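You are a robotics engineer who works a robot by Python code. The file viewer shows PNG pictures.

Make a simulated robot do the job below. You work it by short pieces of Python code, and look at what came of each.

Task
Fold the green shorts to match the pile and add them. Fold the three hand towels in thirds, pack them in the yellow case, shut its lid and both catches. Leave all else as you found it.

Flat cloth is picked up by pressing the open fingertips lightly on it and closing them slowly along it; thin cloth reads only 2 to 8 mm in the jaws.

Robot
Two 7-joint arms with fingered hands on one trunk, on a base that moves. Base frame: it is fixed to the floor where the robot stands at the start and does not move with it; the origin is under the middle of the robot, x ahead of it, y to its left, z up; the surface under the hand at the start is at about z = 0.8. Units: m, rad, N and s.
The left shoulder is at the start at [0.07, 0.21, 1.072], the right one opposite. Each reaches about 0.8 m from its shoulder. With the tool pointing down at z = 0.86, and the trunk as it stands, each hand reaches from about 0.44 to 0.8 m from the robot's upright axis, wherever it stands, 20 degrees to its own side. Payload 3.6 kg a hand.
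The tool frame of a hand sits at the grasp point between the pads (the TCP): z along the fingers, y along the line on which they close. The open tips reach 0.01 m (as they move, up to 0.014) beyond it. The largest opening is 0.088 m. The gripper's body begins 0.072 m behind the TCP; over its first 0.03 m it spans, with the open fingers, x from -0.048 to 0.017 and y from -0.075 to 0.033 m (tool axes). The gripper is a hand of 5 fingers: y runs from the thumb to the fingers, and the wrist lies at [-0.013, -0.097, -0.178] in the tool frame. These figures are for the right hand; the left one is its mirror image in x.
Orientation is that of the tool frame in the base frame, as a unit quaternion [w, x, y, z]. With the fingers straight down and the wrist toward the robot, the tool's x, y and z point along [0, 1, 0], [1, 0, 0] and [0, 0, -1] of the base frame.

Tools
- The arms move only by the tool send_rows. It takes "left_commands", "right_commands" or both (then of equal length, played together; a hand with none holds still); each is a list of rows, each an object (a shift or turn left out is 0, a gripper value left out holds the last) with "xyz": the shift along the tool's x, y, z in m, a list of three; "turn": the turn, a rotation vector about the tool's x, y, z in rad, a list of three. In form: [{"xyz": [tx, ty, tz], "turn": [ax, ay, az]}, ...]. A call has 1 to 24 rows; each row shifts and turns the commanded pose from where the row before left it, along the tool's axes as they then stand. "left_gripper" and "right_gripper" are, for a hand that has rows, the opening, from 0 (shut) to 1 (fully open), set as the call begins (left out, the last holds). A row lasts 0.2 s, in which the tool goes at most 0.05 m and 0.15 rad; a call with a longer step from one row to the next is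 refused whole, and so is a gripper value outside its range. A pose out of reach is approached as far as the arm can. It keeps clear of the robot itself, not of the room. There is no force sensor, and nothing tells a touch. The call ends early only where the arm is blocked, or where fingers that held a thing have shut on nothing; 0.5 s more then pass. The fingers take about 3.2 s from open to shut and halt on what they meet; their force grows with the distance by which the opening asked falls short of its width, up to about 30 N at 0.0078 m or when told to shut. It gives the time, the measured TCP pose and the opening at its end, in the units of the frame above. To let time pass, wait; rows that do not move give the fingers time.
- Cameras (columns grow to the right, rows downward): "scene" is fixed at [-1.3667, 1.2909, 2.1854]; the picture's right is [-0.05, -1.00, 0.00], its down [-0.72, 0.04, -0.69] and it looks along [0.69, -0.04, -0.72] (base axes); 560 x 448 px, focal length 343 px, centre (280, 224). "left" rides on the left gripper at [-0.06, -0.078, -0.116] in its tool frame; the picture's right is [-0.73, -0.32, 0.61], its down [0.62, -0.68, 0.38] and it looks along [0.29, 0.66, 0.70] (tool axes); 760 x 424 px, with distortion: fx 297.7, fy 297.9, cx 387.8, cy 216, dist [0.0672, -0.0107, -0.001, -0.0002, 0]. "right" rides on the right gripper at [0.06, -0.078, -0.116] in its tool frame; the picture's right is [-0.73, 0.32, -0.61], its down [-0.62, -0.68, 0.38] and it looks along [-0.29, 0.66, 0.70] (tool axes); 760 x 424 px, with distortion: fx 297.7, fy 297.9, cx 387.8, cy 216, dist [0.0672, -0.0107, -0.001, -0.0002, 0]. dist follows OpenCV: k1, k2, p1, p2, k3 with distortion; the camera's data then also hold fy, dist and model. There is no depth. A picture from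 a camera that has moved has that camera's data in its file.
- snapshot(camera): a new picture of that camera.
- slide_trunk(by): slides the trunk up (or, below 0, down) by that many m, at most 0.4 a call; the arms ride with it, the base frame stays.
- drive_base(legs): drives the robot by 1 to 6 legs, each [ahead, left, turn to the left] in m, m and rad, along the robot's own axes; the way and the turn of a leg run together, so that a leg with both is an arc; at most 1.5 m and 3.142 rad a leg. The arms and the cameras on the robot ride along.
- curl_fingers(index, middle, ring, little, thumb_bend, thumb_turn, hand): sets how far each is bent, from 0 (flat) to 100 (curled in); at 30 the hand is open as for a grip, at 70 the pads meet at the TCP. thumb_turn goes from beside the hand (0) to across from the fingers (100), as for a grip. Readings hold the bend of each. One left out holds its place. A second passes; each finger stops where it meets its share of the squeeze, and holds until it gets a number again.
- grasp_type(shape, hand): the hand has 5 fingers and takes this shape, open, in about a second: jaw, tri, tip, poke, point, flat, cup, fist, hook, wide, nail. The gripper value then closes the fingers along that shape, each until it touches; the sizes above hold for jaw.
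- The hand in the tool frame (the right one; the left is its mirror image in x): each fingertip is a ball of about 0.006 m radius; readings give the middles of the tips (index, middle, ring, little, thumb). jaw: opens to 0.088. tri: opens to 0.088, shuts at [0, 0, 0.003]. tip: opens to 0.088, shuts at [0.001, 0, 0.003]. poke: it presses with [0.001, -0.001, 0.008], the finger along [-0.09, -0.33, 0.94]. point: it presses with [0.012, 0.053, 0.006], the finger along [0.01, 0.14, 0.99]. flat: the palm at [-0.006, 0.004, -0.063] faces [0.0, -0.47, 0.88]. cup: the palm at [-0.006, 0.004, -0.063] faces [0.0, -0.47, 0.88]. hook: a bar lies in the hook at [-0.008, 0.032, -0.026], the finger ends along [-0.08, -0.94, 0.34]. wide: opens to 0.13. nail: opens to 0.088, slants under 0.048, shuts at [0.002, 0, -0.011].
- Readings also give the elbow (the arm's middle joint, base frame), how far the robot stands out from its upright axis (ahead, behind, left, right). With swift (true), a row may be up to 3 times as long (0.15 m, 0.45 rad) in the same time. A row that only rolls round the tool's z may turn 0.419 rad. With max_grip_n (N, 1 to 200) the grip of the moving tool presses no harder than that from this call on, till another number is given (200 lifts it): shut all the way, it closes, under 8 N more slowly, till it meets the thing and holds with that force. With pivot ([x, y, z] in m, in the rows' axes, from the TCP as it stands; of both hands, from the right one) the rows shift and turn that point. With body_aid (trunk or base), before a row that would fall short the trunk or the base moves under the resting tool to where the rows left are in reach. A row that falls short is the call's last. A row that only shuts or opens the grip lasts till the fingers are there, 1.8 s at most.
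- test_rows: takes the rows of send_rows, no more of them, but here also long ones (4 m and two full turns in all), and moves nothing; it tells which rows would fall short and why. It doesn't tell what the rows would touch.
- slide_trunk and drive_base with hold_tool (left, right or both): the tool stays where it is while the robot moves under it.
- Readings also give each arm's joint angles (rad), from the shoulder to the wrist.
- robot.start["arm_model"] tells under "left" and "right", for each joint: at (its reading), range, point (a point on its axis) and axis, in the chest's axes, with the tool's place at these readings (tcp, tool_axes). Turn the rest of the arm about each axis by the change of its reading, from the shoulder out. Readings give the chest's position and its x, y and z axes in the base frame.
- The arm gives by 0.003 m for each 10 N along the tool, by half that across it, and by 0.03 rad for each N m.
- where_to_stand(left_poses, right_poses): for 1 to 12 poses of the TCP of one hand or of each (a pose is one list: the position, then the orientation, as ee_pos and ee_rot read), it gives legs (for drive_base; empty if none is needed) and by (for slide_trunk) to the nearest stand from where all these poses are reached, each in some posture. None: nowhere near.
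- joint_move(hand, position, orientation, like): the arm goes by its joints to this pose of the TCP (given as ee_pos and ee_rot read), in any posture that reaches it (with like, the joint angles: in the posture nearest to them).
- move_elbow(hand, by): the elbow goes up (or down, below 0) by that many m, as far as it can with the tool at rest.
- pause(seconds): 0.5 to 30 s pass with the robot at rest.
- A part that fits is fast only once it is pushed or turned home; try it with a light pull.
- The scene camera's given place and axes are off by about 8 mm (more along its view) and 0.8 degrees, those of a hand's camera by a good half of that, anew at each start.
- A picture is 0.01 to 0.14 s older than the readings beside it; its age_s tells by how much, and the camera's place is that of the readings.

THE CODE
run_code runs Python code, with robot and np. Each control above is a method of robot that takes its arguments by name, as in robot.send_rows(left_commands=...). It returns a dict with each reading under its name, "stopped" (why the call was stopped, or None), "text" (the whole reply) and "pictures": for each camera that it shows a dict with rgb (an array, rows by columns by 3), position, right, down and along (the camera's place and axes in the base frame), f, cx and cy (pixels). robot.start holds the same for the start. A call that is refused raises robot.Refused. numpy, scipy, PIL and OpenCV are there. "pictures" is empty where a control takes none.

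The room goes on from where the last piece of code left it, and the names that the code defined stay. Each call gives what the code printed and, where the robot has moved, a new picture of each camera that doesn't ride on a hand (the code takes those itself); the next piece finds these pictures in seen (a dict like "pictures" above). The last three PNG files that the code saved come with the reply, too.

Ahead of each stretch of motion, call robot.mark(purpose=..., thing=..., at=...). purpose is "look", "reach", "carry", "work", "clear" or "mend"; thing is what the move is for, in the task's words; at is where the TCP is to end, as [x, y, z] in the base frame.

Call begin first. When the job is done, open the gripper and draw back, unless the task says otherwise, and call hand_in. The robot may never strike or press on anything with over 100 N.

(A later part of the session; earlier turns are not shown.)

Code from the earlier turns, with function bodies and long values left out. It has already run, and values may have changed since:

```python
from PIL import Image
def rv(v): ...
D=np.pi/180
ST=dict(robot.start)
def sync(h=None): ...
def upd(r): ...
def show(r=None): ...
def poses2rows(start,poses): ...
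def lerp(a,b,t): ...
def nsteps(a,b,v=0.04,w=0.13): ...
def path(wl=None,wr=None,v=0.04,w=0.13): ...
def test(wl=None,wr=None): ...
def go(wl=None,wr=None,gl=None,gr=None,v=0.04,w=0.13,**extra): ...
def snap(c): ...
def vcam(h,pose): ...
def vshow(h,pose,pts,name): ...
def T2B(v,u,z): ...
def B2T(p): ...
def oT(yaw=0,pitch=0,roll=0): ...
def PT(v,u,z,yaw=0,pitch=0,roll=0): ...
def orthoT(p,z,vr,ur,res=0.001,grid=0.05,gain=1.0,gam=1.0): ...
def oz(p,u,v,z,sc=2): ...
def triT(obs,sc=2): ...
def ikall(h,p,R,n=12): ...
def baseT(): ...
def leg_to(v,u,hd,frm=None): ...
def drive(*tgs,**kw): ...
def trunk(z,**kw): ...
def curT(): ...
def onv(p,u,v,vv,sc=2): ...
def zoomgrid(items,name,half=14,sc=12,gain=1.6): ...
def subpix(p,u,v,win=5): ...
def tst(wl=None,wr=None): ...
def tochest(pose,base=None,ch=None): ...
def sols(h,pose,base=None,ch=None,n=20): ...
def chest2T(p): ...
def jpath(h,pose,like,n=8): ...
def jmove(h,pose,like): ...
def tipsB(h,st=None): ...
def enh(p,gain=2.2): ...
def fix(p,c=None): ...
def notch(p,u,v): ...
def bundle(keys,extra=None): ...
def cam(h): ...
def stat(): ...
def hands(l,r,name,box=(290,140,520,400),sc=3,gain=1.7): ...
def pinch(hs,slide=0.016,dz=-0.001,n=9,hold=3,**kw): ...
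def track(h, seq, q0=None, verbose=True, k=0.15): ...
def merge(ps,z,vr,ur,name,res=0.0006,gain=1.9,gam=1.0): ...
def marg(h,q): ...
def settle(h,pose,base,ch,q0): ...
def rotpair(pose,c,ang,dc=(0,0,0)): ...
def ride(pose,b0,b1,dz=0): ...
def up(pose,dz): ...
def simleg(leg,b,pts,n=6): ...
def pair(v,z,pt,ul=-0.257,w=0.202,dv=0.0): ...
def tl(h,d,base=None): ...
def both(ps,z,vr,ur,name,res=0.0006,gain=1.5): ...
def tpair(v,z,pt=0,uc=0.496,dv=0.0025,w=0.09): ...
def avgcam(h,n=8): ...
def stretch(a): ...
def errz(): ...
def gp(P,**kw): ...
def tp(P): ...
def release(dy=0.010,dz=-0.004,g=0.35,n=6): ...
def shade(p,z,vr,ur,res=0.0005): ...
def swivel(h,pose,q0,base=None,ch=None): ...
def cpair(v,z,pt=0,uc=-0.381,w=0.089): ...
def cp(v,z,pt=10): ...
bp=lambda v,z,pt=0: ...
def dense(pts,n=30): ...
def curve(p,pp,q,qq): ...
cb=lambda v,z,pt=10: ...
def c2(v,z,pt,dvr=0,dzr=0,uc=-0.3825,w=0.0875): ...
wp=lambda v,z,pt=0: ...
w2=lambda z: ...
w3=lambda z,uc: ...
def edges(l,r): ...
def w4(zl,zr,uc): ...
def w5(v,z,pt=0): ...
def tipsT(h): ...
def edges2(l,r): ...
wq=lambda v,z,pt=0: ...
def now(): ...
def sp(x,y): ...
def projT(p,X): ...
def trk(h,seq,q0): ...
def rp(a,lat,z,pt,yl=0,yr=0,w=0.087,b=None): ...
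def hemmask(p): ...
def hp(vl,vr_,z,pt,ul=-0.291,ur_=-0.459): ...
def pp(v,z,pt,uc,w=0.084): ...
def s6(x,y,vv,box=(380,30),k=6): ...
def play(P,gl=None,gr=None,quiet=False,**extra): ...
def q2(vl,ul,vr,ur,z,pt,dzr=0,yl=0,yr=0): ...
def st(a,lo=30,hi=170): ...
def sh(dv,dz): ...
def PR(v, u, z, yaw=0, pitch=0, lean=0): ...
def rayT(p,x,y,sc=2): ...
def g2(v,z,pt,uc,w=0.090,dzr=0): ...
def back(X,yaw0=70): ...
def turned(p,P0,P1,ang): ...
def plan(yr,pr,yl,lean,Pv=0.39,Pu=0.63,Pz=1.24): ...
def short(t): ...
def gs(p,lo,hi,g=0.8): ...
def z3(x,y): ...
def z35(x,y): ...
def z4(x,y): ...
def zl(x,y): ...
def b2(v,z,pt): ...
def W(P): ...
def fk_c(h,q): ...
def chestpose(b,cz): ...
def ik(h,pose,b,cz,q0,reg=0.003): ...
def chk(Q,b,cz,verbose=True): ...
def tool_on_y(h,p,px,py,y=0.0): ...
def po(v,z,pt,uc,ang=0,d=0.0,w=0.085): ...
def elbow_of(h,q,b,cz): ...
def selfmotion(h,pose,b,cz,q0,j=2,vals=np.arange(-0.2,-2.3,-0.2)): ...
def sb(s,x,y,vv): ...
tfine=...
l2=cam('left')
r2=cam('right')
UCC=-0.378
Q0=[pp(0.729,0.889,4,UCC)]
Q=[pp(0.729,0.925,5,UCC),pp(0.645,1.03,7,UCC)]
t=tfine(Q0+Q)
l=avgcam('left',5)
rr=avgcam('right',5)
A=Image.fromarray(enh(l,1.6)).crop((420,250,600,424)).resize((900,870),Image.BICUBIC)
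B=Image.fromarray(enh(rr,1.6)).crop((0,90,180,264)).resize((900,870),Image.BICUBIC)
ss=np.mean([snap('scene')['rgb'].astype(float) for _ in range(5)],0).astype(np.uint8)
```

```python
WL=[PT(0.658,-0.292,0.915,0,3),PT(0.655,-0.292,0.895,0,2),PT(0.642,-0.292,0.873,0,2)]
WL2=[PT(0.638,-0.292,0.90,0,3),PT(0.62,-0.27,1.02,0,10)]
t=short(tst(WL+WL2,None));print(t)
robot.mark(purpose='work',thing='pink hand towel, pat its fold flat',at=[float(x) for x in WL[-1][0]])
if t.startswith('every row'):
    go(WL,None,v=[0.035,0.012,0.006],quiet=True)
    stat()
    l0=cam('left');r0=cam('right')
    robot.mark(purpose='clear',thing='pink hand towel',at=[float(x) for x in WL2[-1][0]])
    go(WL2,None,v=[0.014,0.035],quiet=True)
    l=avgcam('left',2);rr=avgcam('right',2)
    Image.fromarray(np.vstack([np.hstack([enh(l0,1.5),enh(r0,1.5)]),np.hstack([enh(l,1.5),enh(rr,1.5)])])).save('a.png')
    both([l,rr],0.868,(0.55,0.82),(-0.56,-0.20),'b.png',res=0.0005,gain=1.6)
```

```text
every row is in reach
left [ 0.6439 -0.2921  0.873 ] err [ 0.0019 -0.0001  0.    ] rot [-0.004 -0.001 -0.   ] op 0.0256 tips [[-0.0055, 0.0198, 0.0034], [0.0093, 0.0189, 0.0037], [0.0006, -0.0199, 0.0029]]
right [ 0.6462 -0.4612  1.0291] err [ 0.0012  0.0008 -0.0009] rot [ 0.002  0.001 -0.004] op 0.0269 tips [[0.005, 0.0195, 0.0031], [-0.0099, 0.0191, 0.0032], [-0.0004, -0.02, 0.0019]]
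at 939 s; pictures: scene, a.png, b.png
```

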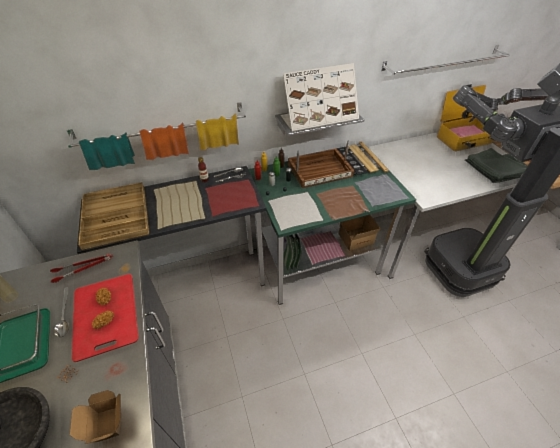

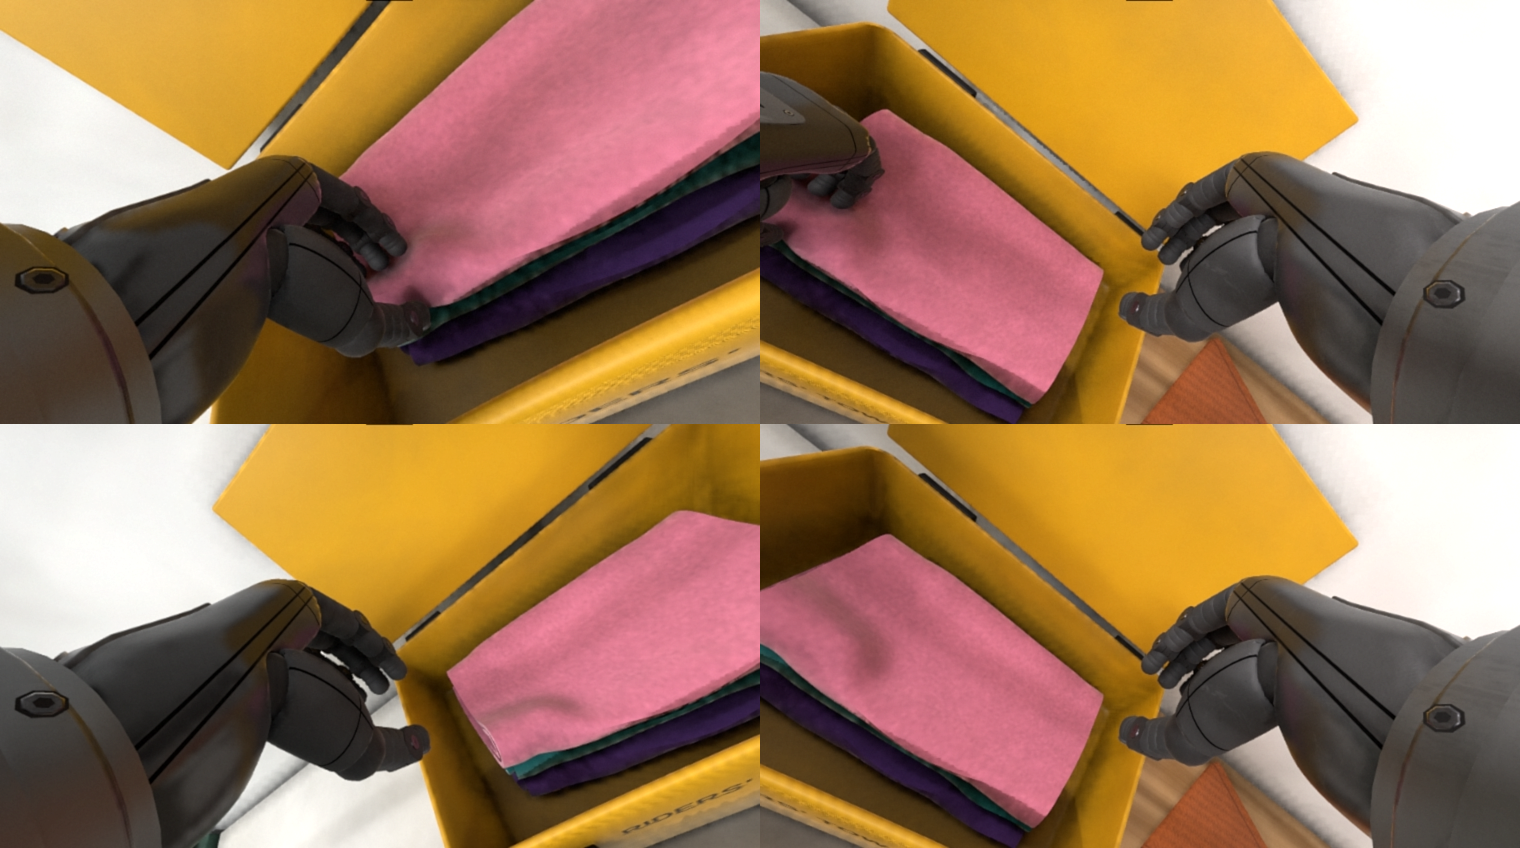

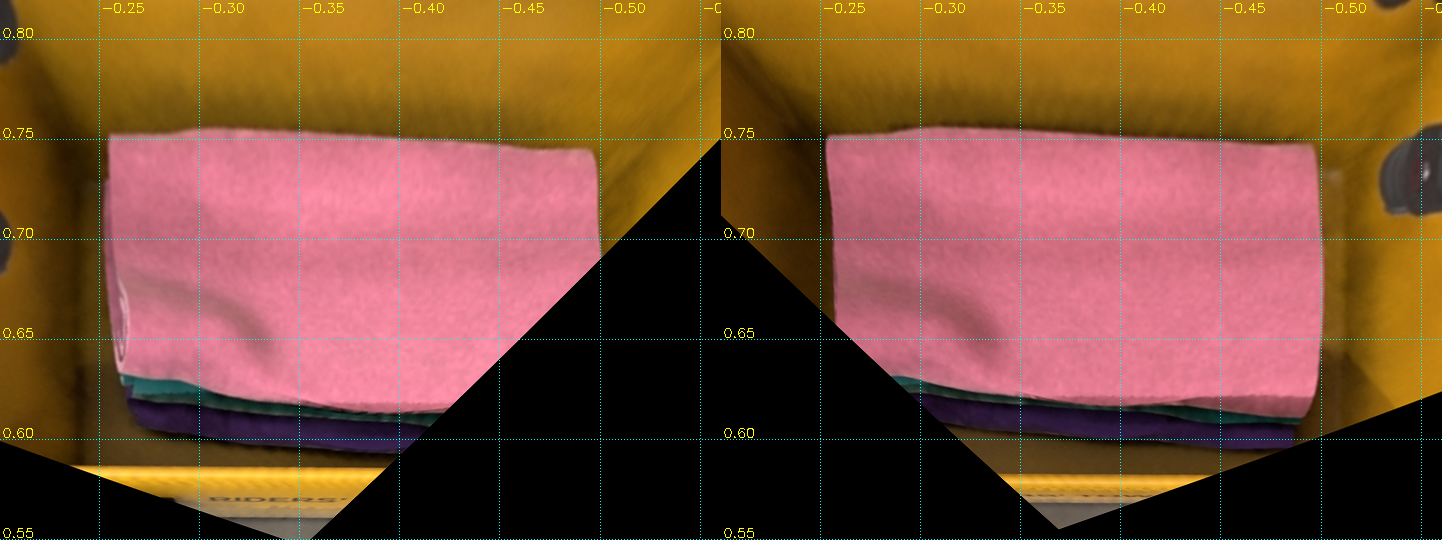

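```python
l=avgcam('left',6)
Image.fromarray(enh(l,1.6)).crop((440,240,580,380)).resize((980,980),Image.LANCZOS).save('a.png')
```

```text
at 939 s; pictures: a.png
```

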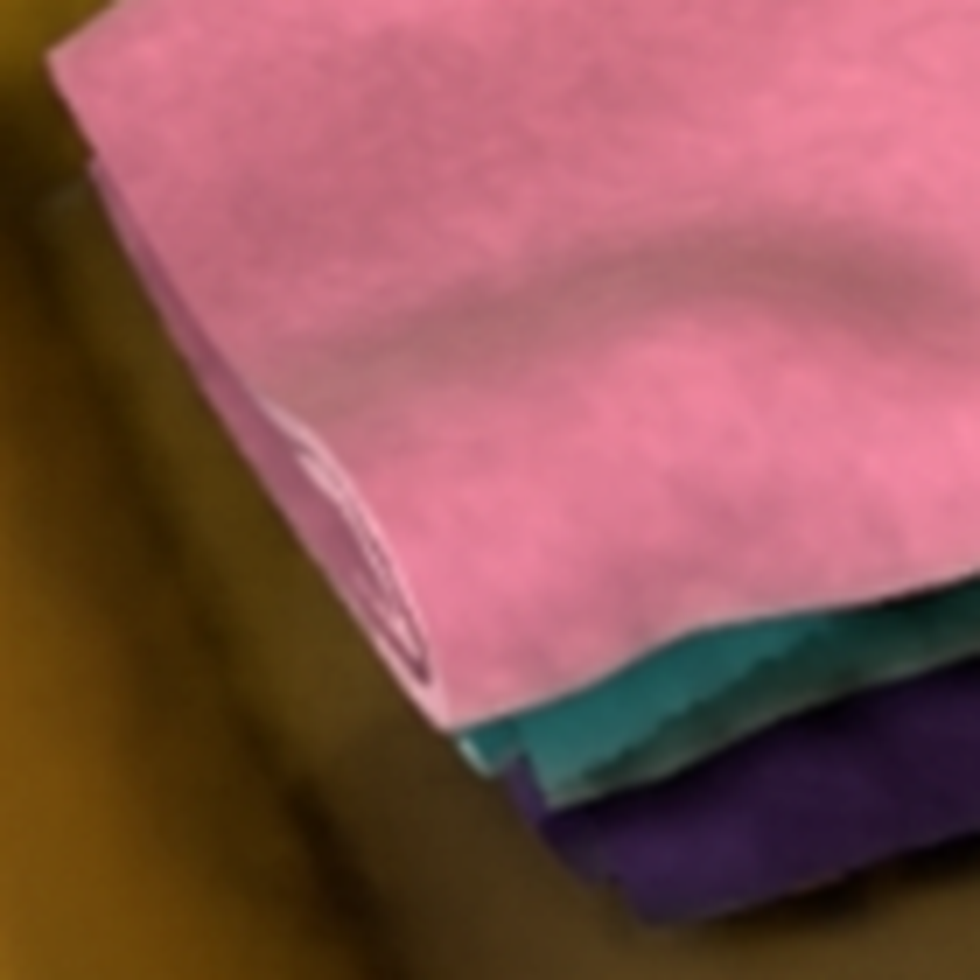

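```python
WL=[PT(0.58,-0.17,1.04,0,22),PT(0.56,-0.11,1.05,0,35)]
WR=[PT(0.68,-0.43,1.11,0,25),PT(0.755,-0.368,1.175,0,42)]
t=tfine(list(zip(WL,WR)));print(t)
robot.mark(purpose='reach',thing="yellow case's lid, its tab",at=[float(x) for x in T2B(0.81,-0.368,1.13)])
if t.startswith('every row'):
    go(WL,WR,v=0.03,quiet=True)
    stat()
    l=avgcam('left',3);rr=avgcam('right',3)
    Image.fromarray(enh(rr,1.2)).resize((1520,848),Image.BICUBIC).save('a.png')
    Image.fromarray(enh(l,1.2)).resize((1520,848),Image.BICUBIC).save('b.png')
```

```text
left hand would fall short: row 7, 8 (row 7: joint 3, 6 at its end (1 is at the shoulder); short by 0.008 m and 0.035 rad; another posture of the arm reaches the last pose; )
at 939 s; pictures: scene
```

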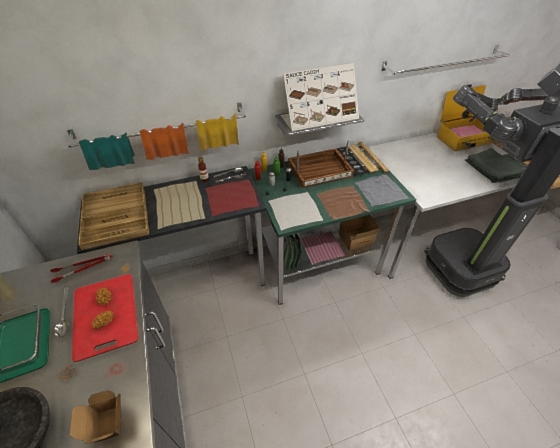

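```python
WL=[PT(0.635,-0.17,1.03,0,15),PT(0.635,-0.10,1.03,0,18)]
WR=[PT(0.68,-0.43,1.11,0,25),PT(0.755,-0.368,1.175,0,42)]
def arc(a,R=0.212,pt=42,u=-0.368,hv=0.78,hz=0.925): return PT(hv+R*np.sin(a*D),u,hz+R*np.cos(a*D),0,pt)
ARC=[arc(a) for a in(10,-5,-20,-35,-50,-65,-78,-90)]
print(tfine(list(zip(WL+[WL[-1]]*8,WR+ARC))))
chk([(None,w) for w in WR+ARC],baseT(),1.237)
for pt in(30,20):
    A2=ARC[:4]+[arc(a,pt=pt) for a in(-50,-65,-78,-90)]
    print(pt,tfine(list(zip(WL+[WL[-1]]*8,WR+A2))))
```

```text
every row is in reach
  left 
  right 0(e2.06,w-1.05) 0(e1.84,w-1.07) 0(e1.54,w-0.89) 0(e1.81,w-1.04) 0(e2.04,w-1.18) 0(e2.21,w-1.30) 0(e2.32,w-1.39) 0(e2.34,w-1.39) 0(e2.28,w-1.39) 0(e2.17,w-1.37)
30 every row is in reach
20 every row is in reach
at 939 s; pictures: scene
```

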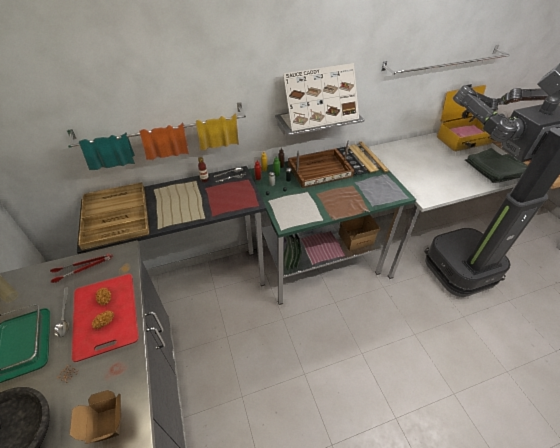

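```python
go(WL,WR,v=0.03,quiet=True)
stat()
l=avgcam('left',3);rr=avgcam('right',3)
Image.fromarray(enh(rr,1.1)).resize((1520,848),Image.BICUBIC).save('a.png')
Image.fromarray(enh(l,1.1)).resize((1520,848),Image.BICUBIC).save('b.png')
```

```text
left [ 0.6373 -0.1002  1.0289] err [ 0.0023 -0.0002 -0.0011] rot [ 0.    -0.001  0.   ] op 0.0256 tips [[-0.0055, 0.0198, 0.0034], [0.0093, 0.0189, 0.0037], [0.0006, -0.0199, 0.0029]]
right [ 0.757  -0.3677  1.1738] err [ 0.002   0.0003 -0.0012] rot [ 0.002  0.001 -0.001] op 0.0269 tips [[0.005, 0.0195, 0.0031], [-0.0099, 0.0191, 0.0032], [-0.0004, -0.02, 0.0019]]
at 942 s; pictures: scene, a.png, b.png
```

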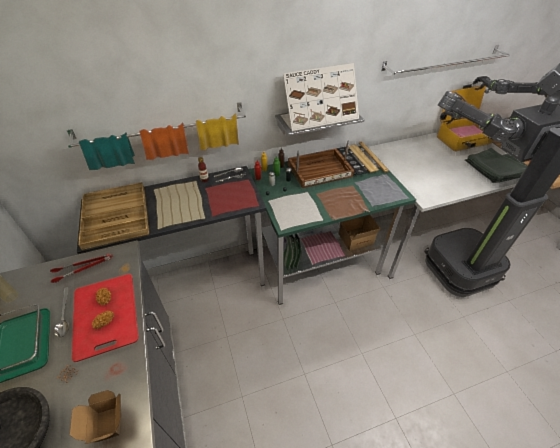

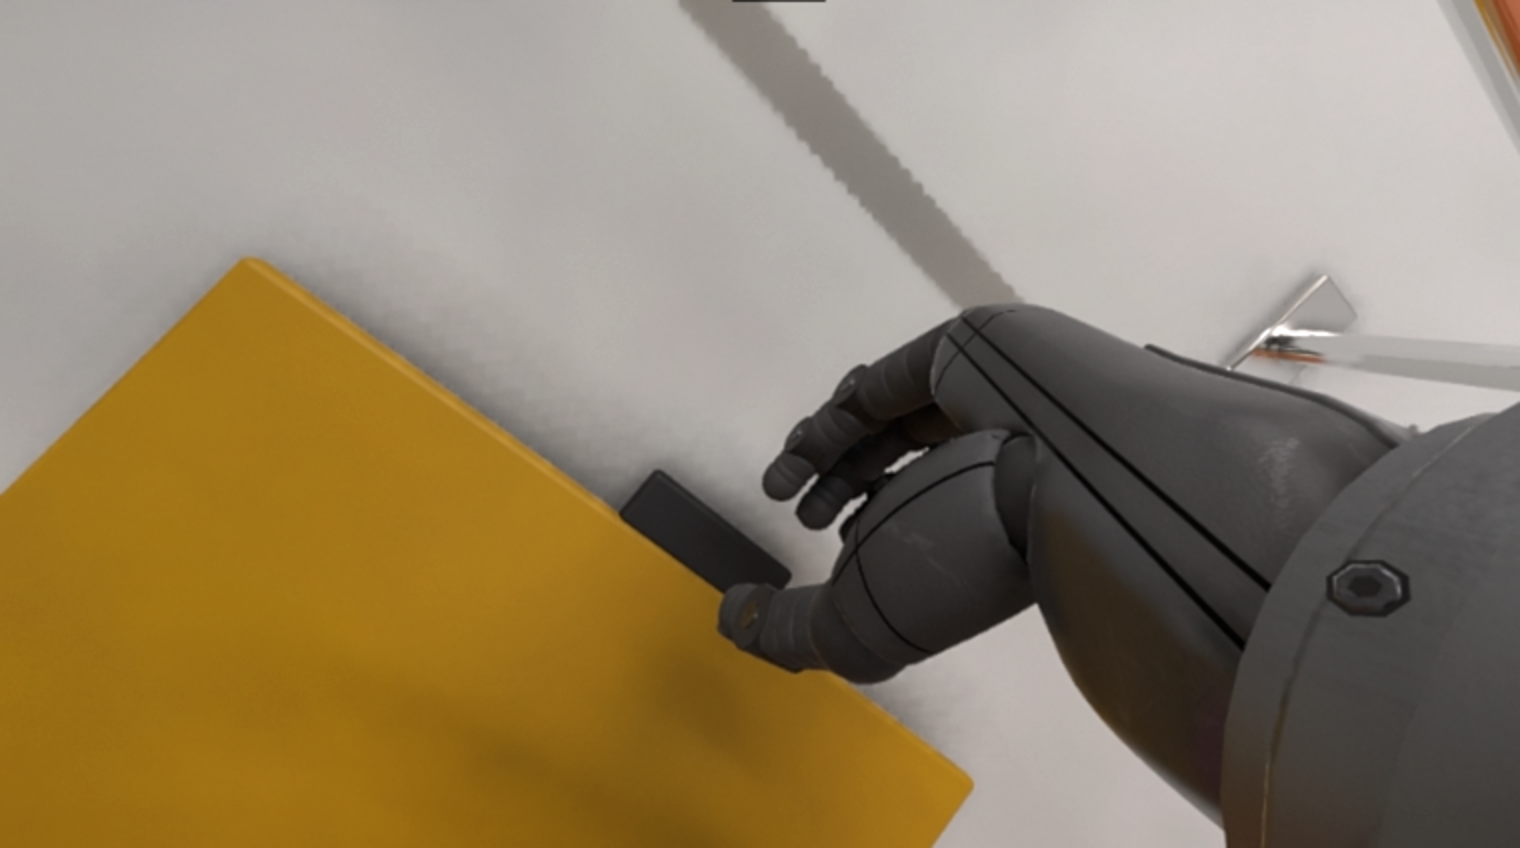

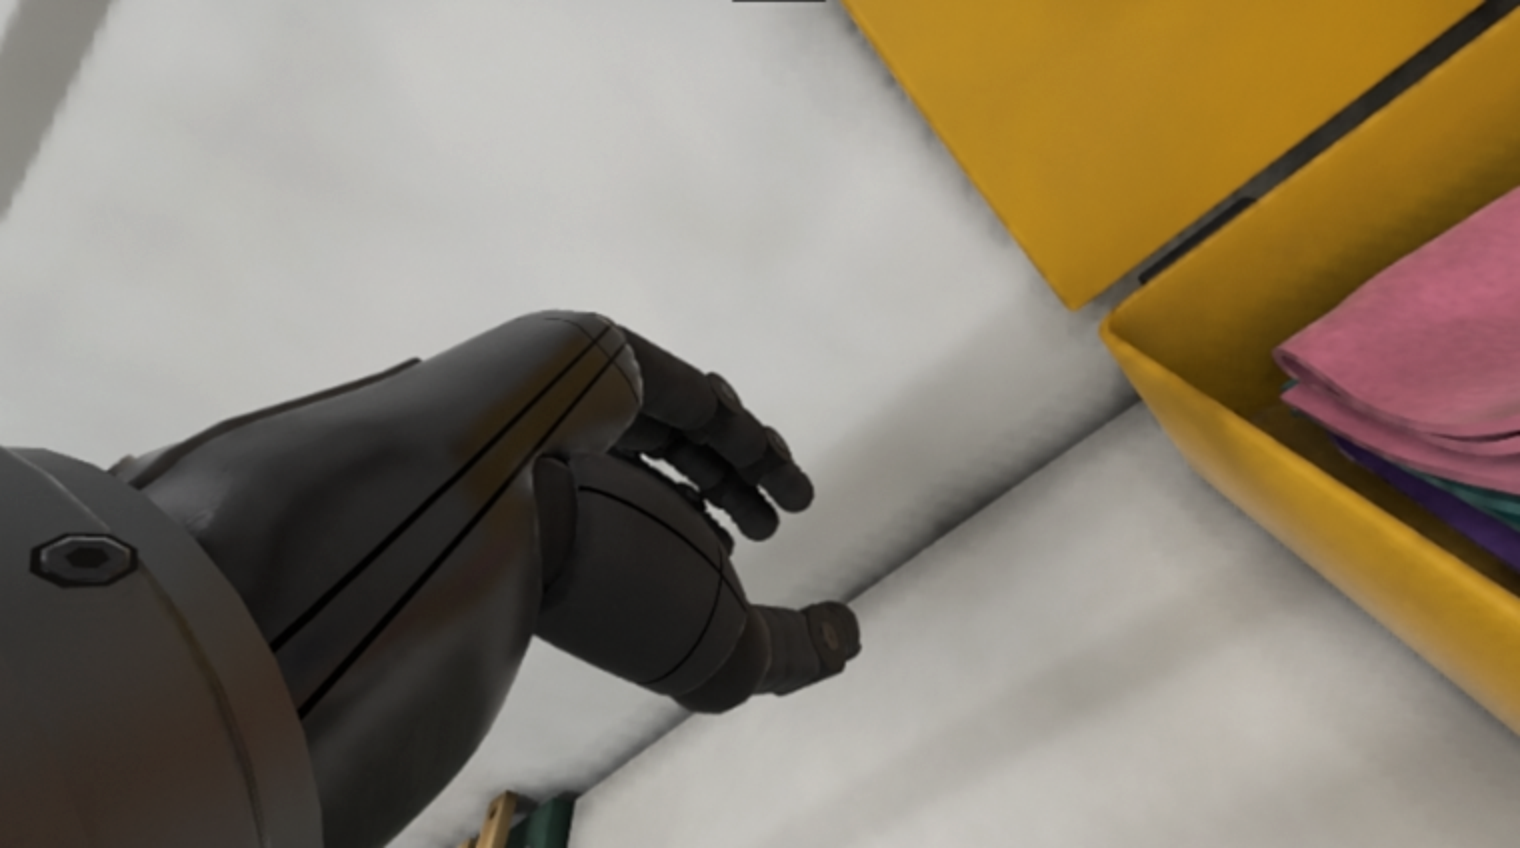

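```python
print('tab TL',triT([(rr,657,470),(l2,388*2,101*2),(r2,312*2,6*2)]))
print('tab TR',triT([(rr,792,574),(l2,478*2,8*2),(r2,396*2,97*2)]))
print('tab baseL',triT([(rr,619,514),(l2,410*2,127*2),(r2,290*2,39*2)]))
for vv in(0.81,0.815,0.82): print(vv,onv(rr,248,260,vv),onv(rr,973,784,vv))
print('wall foot',oz(l,900,568,0.80),oz(l,1135,405,0.80))
print('lid bottom-left',[tuple(onv(l,1075,311,vv)) for vv in(0.775,0.78,0.785)])
print('rim corner',oz(l,1100,327,0.915),'edge',[tuple(onv(l,842,0,vv)) for vv in(0.79,0.795,0.80)])
A=Image.fromarray(enh(rr,1.6)).crop((290,215,420,320)).resize((1040,840),Image.LANCZOS);A.save('a.png')
```

```text
tab TL (array([ 0.8318, -0.3446,  1.1491]), [0.0006, 0.0008, 0.0006])
tab TR (array([ 0.8272, -0.4116,  1.1504]), [0.0006, 0.0004, 0.0009])
tab baseL (array([ 0.8258, -0.3442,  1.1286]), [0.0013, 0.0007, 0.001])
0.81 [ 0.81  -0.222  1.134] [ 0.81  -0.527  1.133]
0.815 [ 0.815 -0.219  1.132] [ 0.815 -0.533  1.131]
0.82 [ 0.82  -0.217  1.13 ] [ 0.82  -0.539  1.129]
wall foot [ 0.8341 -0.0352  0.8   ] [ 0.8346 -0.2226  0.8   ]
lid bottom-left [(np.float64(0.775), np.float64(-0.212), np.float64(0.932)), (np.float64(0.78), np.float64(-0.214), np.float64(0.928)), (np.float64(0.785), np.float64(-0.215), np.float64(0.924))]
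rim corner [ 0.7757 -0.2173  0.915 ] edge [(np.float64(0.79), np.float64(-0.208), np.float64(1.092)), (np.float64(0.795), np.float64(-0.209), np.float64(1.092)), (np.float64(0.8), np.float64(-0.21), np.float64(1.091))]
at 942 s; pictures: a.png
```

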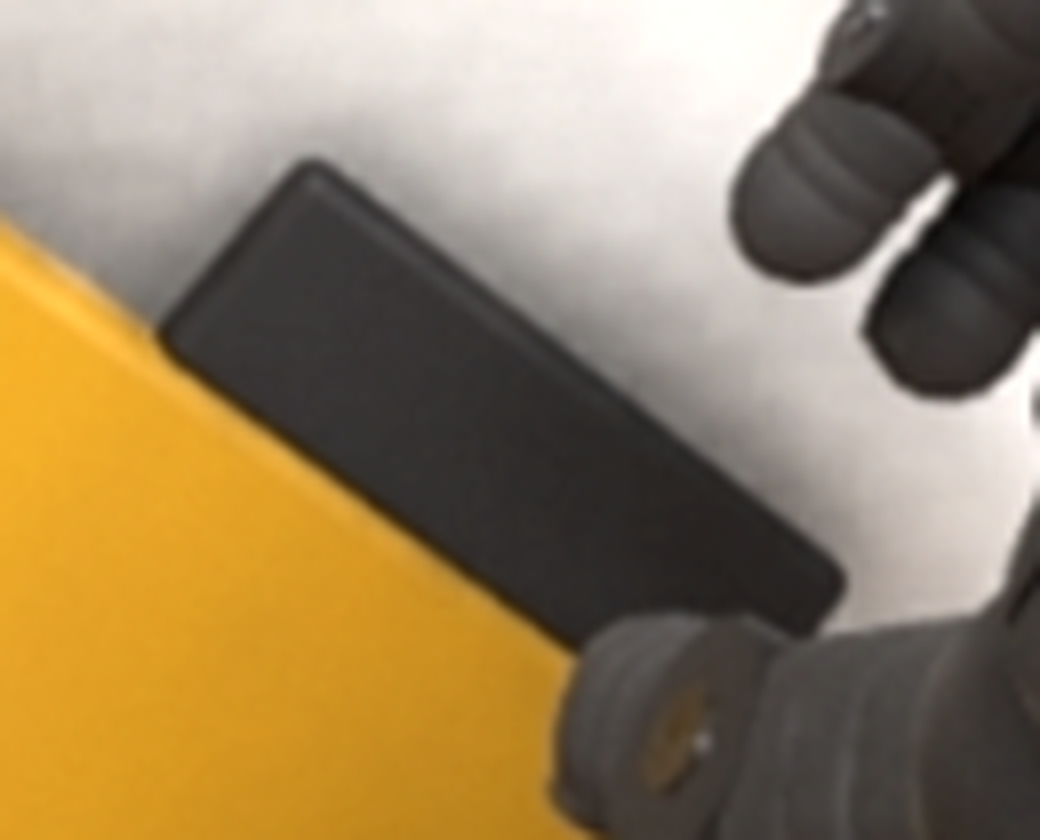

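```python
for vv in(0.83,0.84,0.85,0.86,0.87):
    print(vv,'R',onv(rr,683,3,vv),onv(rr,820,160,vv),onv(rr,952,300,vv),'L',onv(l,110,3,vv),onv(l,60,95,vv),onv(l,3,212,vv))
print(B2T(np.array(rr['position'])),B2T(np.array(l['position'])))
A=Image.fromarray(gs(l,120,215)).crop((0,0,120,130)).resize((720,780),Image.LANCZOS)
B=Image.fromarray(gs(rr,100,200)).crop((330,0,490,173)).resize((720,780),Image.LANCZOS)
Image.fromarray(np.hstack([np.array(A),np.array(B)])).save('a.png')
```

```text
0.83 R [ 0.83  -0.258  1.269] [ 0.83  -0.317  1.268] [ 0.83  -0.385  1.268] L [ 0.83  -0.014  1.266] [0.83  0.029 1.266] [0.83  0.09  1.265]
0.84 R [ 0.84  -0.255  1.272] [ 0.84  -0.318  1.271] [ 0.84  -0.389  1.271] L [ 0.84  -0.009  1.27 ] [0.84  0.036 1.271] [0.84  0.098 1.27 ]
0.85 R [ 0.85  -0.253  1.275] [ 0.85  -0.318  1.274] [ 0.85  -0.393  1.274] L [ 0.85  -0.004  1.275] [0.85  0.042 1.276] [0.85  0.107 1.275]
0.86 R [ 0.86  -0.251  1.278] [ 0.86  -0.319  1.276] [ 0.86  -0.396  1.277] L [8.60e-01 1.00e-03 1.28e+00] [0.86  0.048 1.281] [0.86  0.115 1.28 ]
0.87 R [ 0.87  -0.248  1.281] [ 0.87  -0.319  1.279] [ 0.87 -0.4   1.28] L [0.87  0.005 1.285] [0.87  0.054 1.286] [0.87  0.123 1.284]
[ 0.61748822 -0.30589552  1.20706137] [ 0.52721519 -0.16009397  1.11874972]
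at 942 s; pictures: a.png
```

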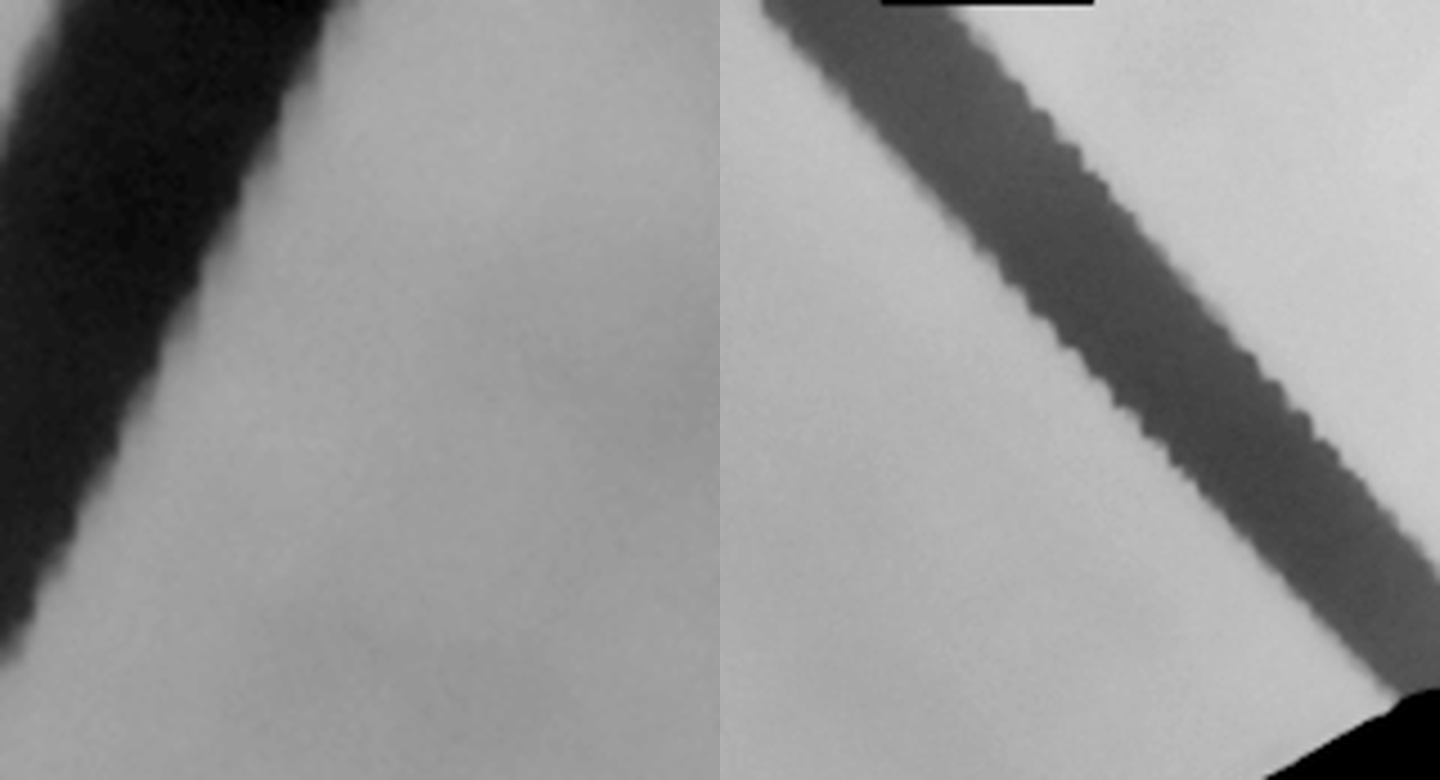

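```python
WR=[PT(0.80,-0.367,1.162,0,42),PT(0.813,-0.367,1.154,0,42)]
t=short(tst(None,WR));print(t)
if t.startswith('every row'):
    go(None,WR,v=[0.016,0.007],quiet=True)
    stat();print(tipsT('right')+np.array([0,0,0.006]))
    rr=avgcam('right',2)
    Image.fromarray(enh(rr,1.5)).crop((270,150,500,380)).resize((920,920),Image.LANCZOS).save('a.png')
```

```text
every row is in reach
left [ 0.6374 -0.0997  1.0292] err [ 0.0024  0.0003 -0.0008] rot [ 0.001 -0.001  0.002] op 0.0256 tips [[-0.0055, 0.0198, 0.0034], [0.0093, 0.0189, 0.0037], [0.0006, -0.0199, 0.0029]]
right [ 0.8149 -0.3664  1.1523] err [ 0.0019  0.0006 -0.0017] rot [ 0.002  0.001 -0.001] op 0.0269 tips [[0.005, 0.0195, 0.0031], [-0.0099, 0.0191, 0.0032], [-0.0004, -0.02, 0.0019]]
[[ 0.83149924 -0.36138572  1.16301632]
 [ 0.83129098 -0.37628583  1.16266523]
 [ 0.83005201 -0.3892896   1.16555783]
 [ 0.82517404 -0.40270276  1.17445459]
 [ 0.80130232 -0.36681543  1.13753075]]
at 943 s; pictures: scene, a.png
```

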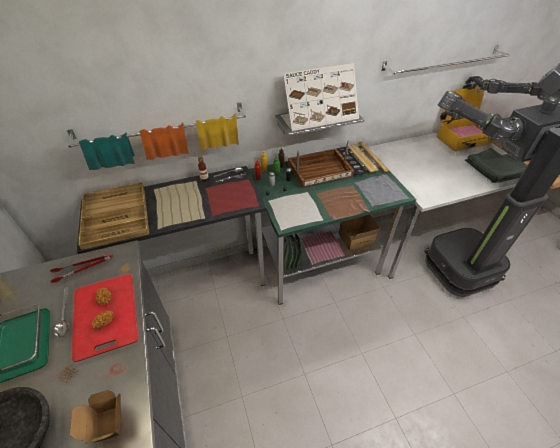

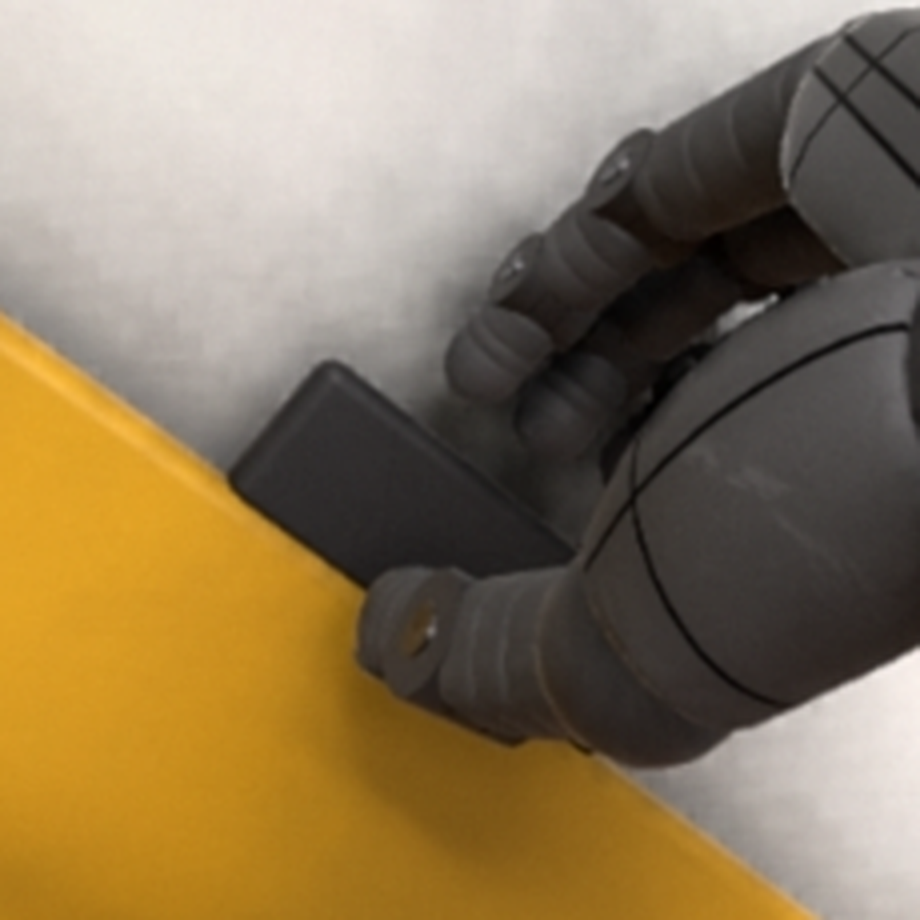

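```python
print(triT([(rr,352.5*2,240.3*2),(l2,388*2,101*2),(r2,312*2,6*2)]),onv(rr,352.5*2,240.3*2,0.829))
robot.mark(purpose='work',thing="yellow case's lid, shut it by its tab",at=[float(x) for x in T2B(0.569,-0.367,0.919)])
WR=[PT(0.8145,-0.367,1.1445,0,42),PT(0.803,-0.367,1.1435,0,42)]
go(None,WR,v=[0.004,0.004],quiet=True)
stat();print(tipsT('right')+np.array([0,0,0.006]))
rr=avgcam('right',2);l=cam('left')
Image.fromarray(enh(rr,1.5)).crop((270,150,500,380)).resize((920,920),Image.LANCZOS).save('a.png')
Image.fromarray(np.hstack([enh(l,1.1),enh(rr,1.1)])).save('b.png')
```

```text
(array([ 0.8318, -0.3446,  1.1491]), [0.0005, 0.0007, 0.0006]) [ 0.829 -0.344  1.15 ]
left [ 0.637  -0.0995  1.0293] err [ 0.002   0.0005 -0.0007] rot [ 0.001 -0.001  0.002] op 0.0256 tips [[-0.0055, 0.0198, 0.0034], [0.0093, 0.0189, 0.0037], [0.0006, -0.0199, 0.0029]]
right [ 0.8045 -0.3662  1.1444] err [0.0015 0.0008 0.0009] rot [-0.005 -0.001 -0.002] op 0.0278 tips [[0.0045, 0.0208, 0.0042], [-0.009, 0.0212, 0.0047], [-0.0004, -0.02, 0.0019]]
[[ 0.82269719 -0.36167317  1.15528905]
 [ 0.82334352 -0.37517266  1.15521151]
 [ 0.81951509 -0.38907221  1.15782218]
 [ 0.81456506 -0.40246226  1.16671396]
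 [ 0.7909838  -0.36664966  1.12953181]]
at 945 s; pictures: scene, a.png, b.png
```

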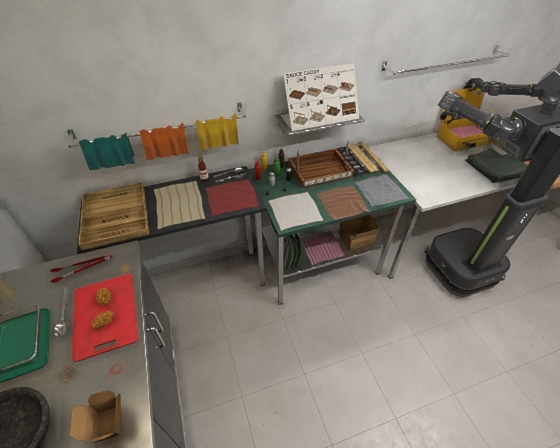

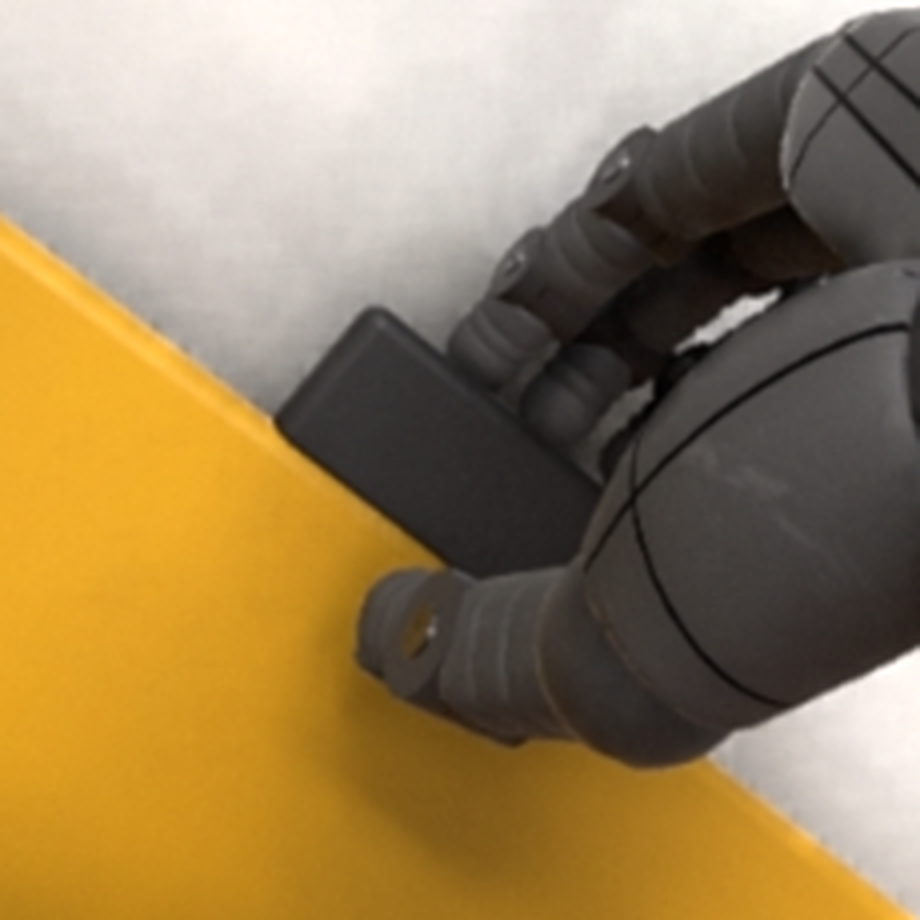

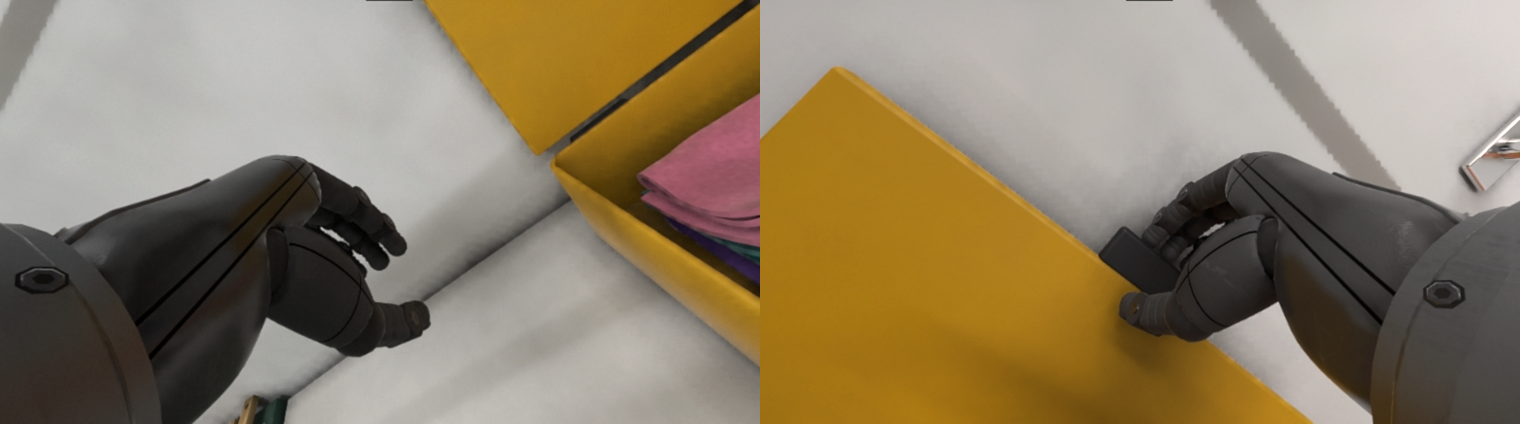

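```python
HV,HZ=0.783,0.919
def idxp(a,R,pt=42,u=-0.367):
    y,z=0.0195,0.003
    ov,oz_=y*np.cos(pt*D)+z*np.sin(pt*D),y*np.sin(pt*D)-z*np.cos(pt*D)
    return PT(HV+R*np.sin(a*D)-ov,u,HZ+R*np.cos(a*D)-oz_,0,pt)
WR=[idxp(5,0.2385),idxp(0,0.2388),idxp(-5,0.2388),idxp(-10,0.2388)]
t=short(tst(None,WR));print(t)
if t.startswith('every row'):
    go(None,WR,v=0.007,quiet=True)
    stat();print(tipsT('right')+np.array([0,0,0.006]))
    rr=avgcam('right',2);l=cam('left')
    Image.fromarray(enh(rr,1.5)).crop((270,150,500,380)).resize((920,920),Image.LANCZOS).save('a.png')
    Image.fromarray(np.hstack([enh(l,1.1),enh(rr,1.1)])).save('b.png')
```

```text
every row is in reach
left [ 0.6366 -0.1     1.0296] err [ 0.0016  0.     -0.0004] rot [-0.002 -0.002  0.003] op 0.0256 tips [[-0.0055, 0.0198, 0.0034], [0.0093, 0.0189, 0.0037], [0.0006, -0.0199, 0.0029]]
right [ 0.7259 -0.3662  1.1455] err [0.0009 0.0008 0.0021] rot [-0.007  0.001 -0.001] op 0.0272 tips [[0.0053, 0.018, 0.003], [-0.0084, 0.019, 0.0026], [0.0009, -0.0195, 0.0035]]
[[ 0.74124217 -0.36088861  1.15541884]
 [ 0.74173105 -0.37458736  1.15639632]
 [ 0.74094636 -0.38908709  1.15891862]
 [ 0.73598903 -0.40248934  1.16778792]
 [ 0.71389341 -0.36534341  1.12976617]]
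at 948 s; pictures: scene, a.png, b.png
```

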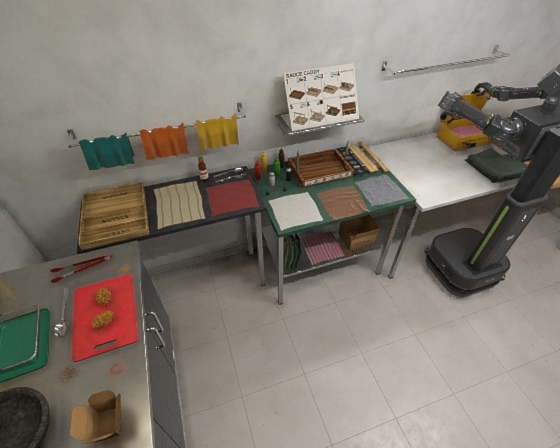

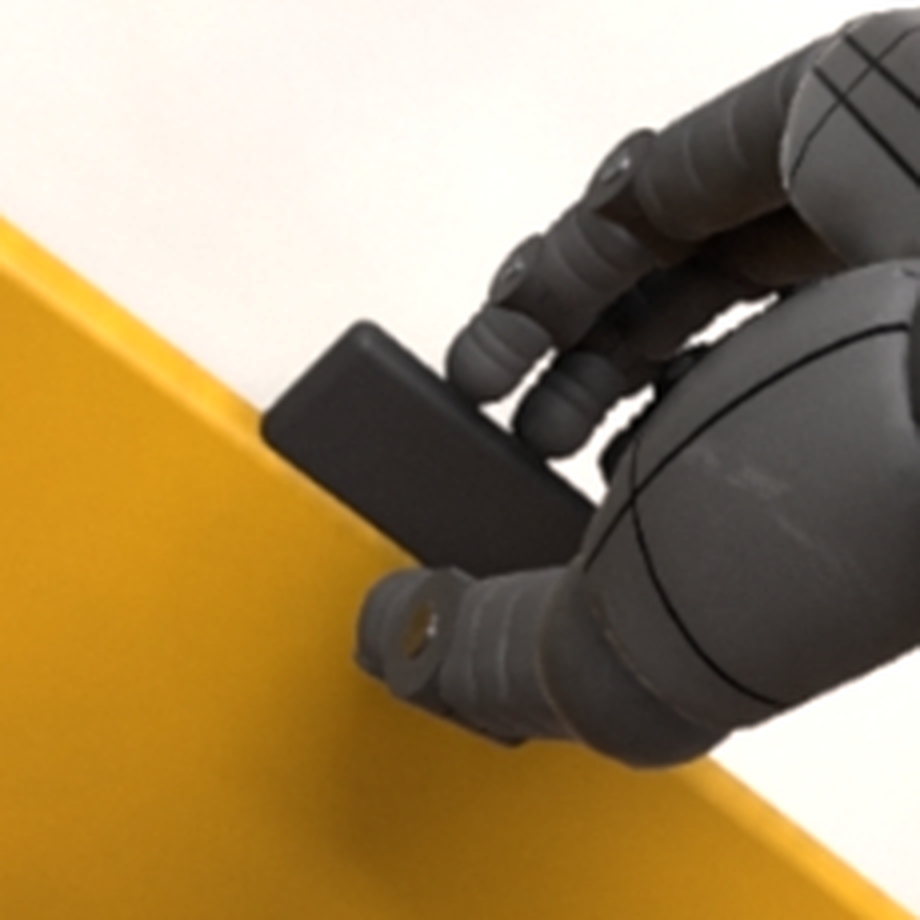

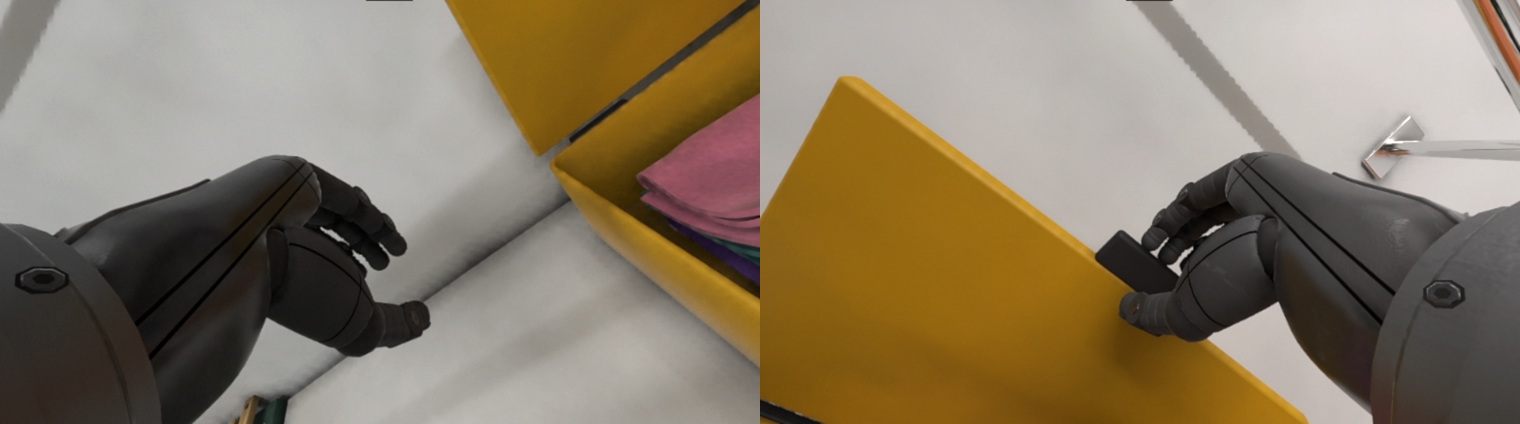

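```python
WR=[idxp(-9,0.2435),idxp(-5.5,0.2435),idxp(-5.5,0.227)]
go(None,WR,v=[0.004,0.007,0.006],quiet=True)
stat();print(tipsT('right')+np.array([0,0,0.006]))
rr=avgcam('right',2);l=cam('left')
Image.fromarray(enh(rr,1.5)).crop((270,150,500,380)).resize((920,920),Image.LANCZOS).save('a.png')
Image.fromarray(np.hstack([enh(l,1.1),enh(rr,1.1)])).save('b.png')
```

```text
left [ 0.6373 -0.0999  1.0293] err [ 0.0023  0.0001 -0.0007] rot [-0.001 -0.003  0.002] op 0.0256 tips [[-0.0055, 0.0198, 0.0034], [0.0093, 0.0189, 0.0037], [0.0006, -0.0199, 0.0029]]
right [ 0.7463 -0.3665  1.133 ] err [ 0.0016  0.0005 -0.0011] rot [ 0.     0.001 -0.003] op 0.0278 tips [[0.0054, 0.0191, 0.0035], [-0.0105, 0.0183, 0.0027], [0.0009, -0.0195, 0.0035]]
[[ 0.76283391 -0.3610157   1.14316644]
 [ 0.76174294 -0.37691831  1.14324853]
 [ 0.76143903 -0.38931474  1.14632849]
 [ 0.75655942 -0.40271409  1.15524516]
 [ 0.73415142 -0.36562232  1.11735358]]
at 950 s; pictures: scene, a.png, b.png
```

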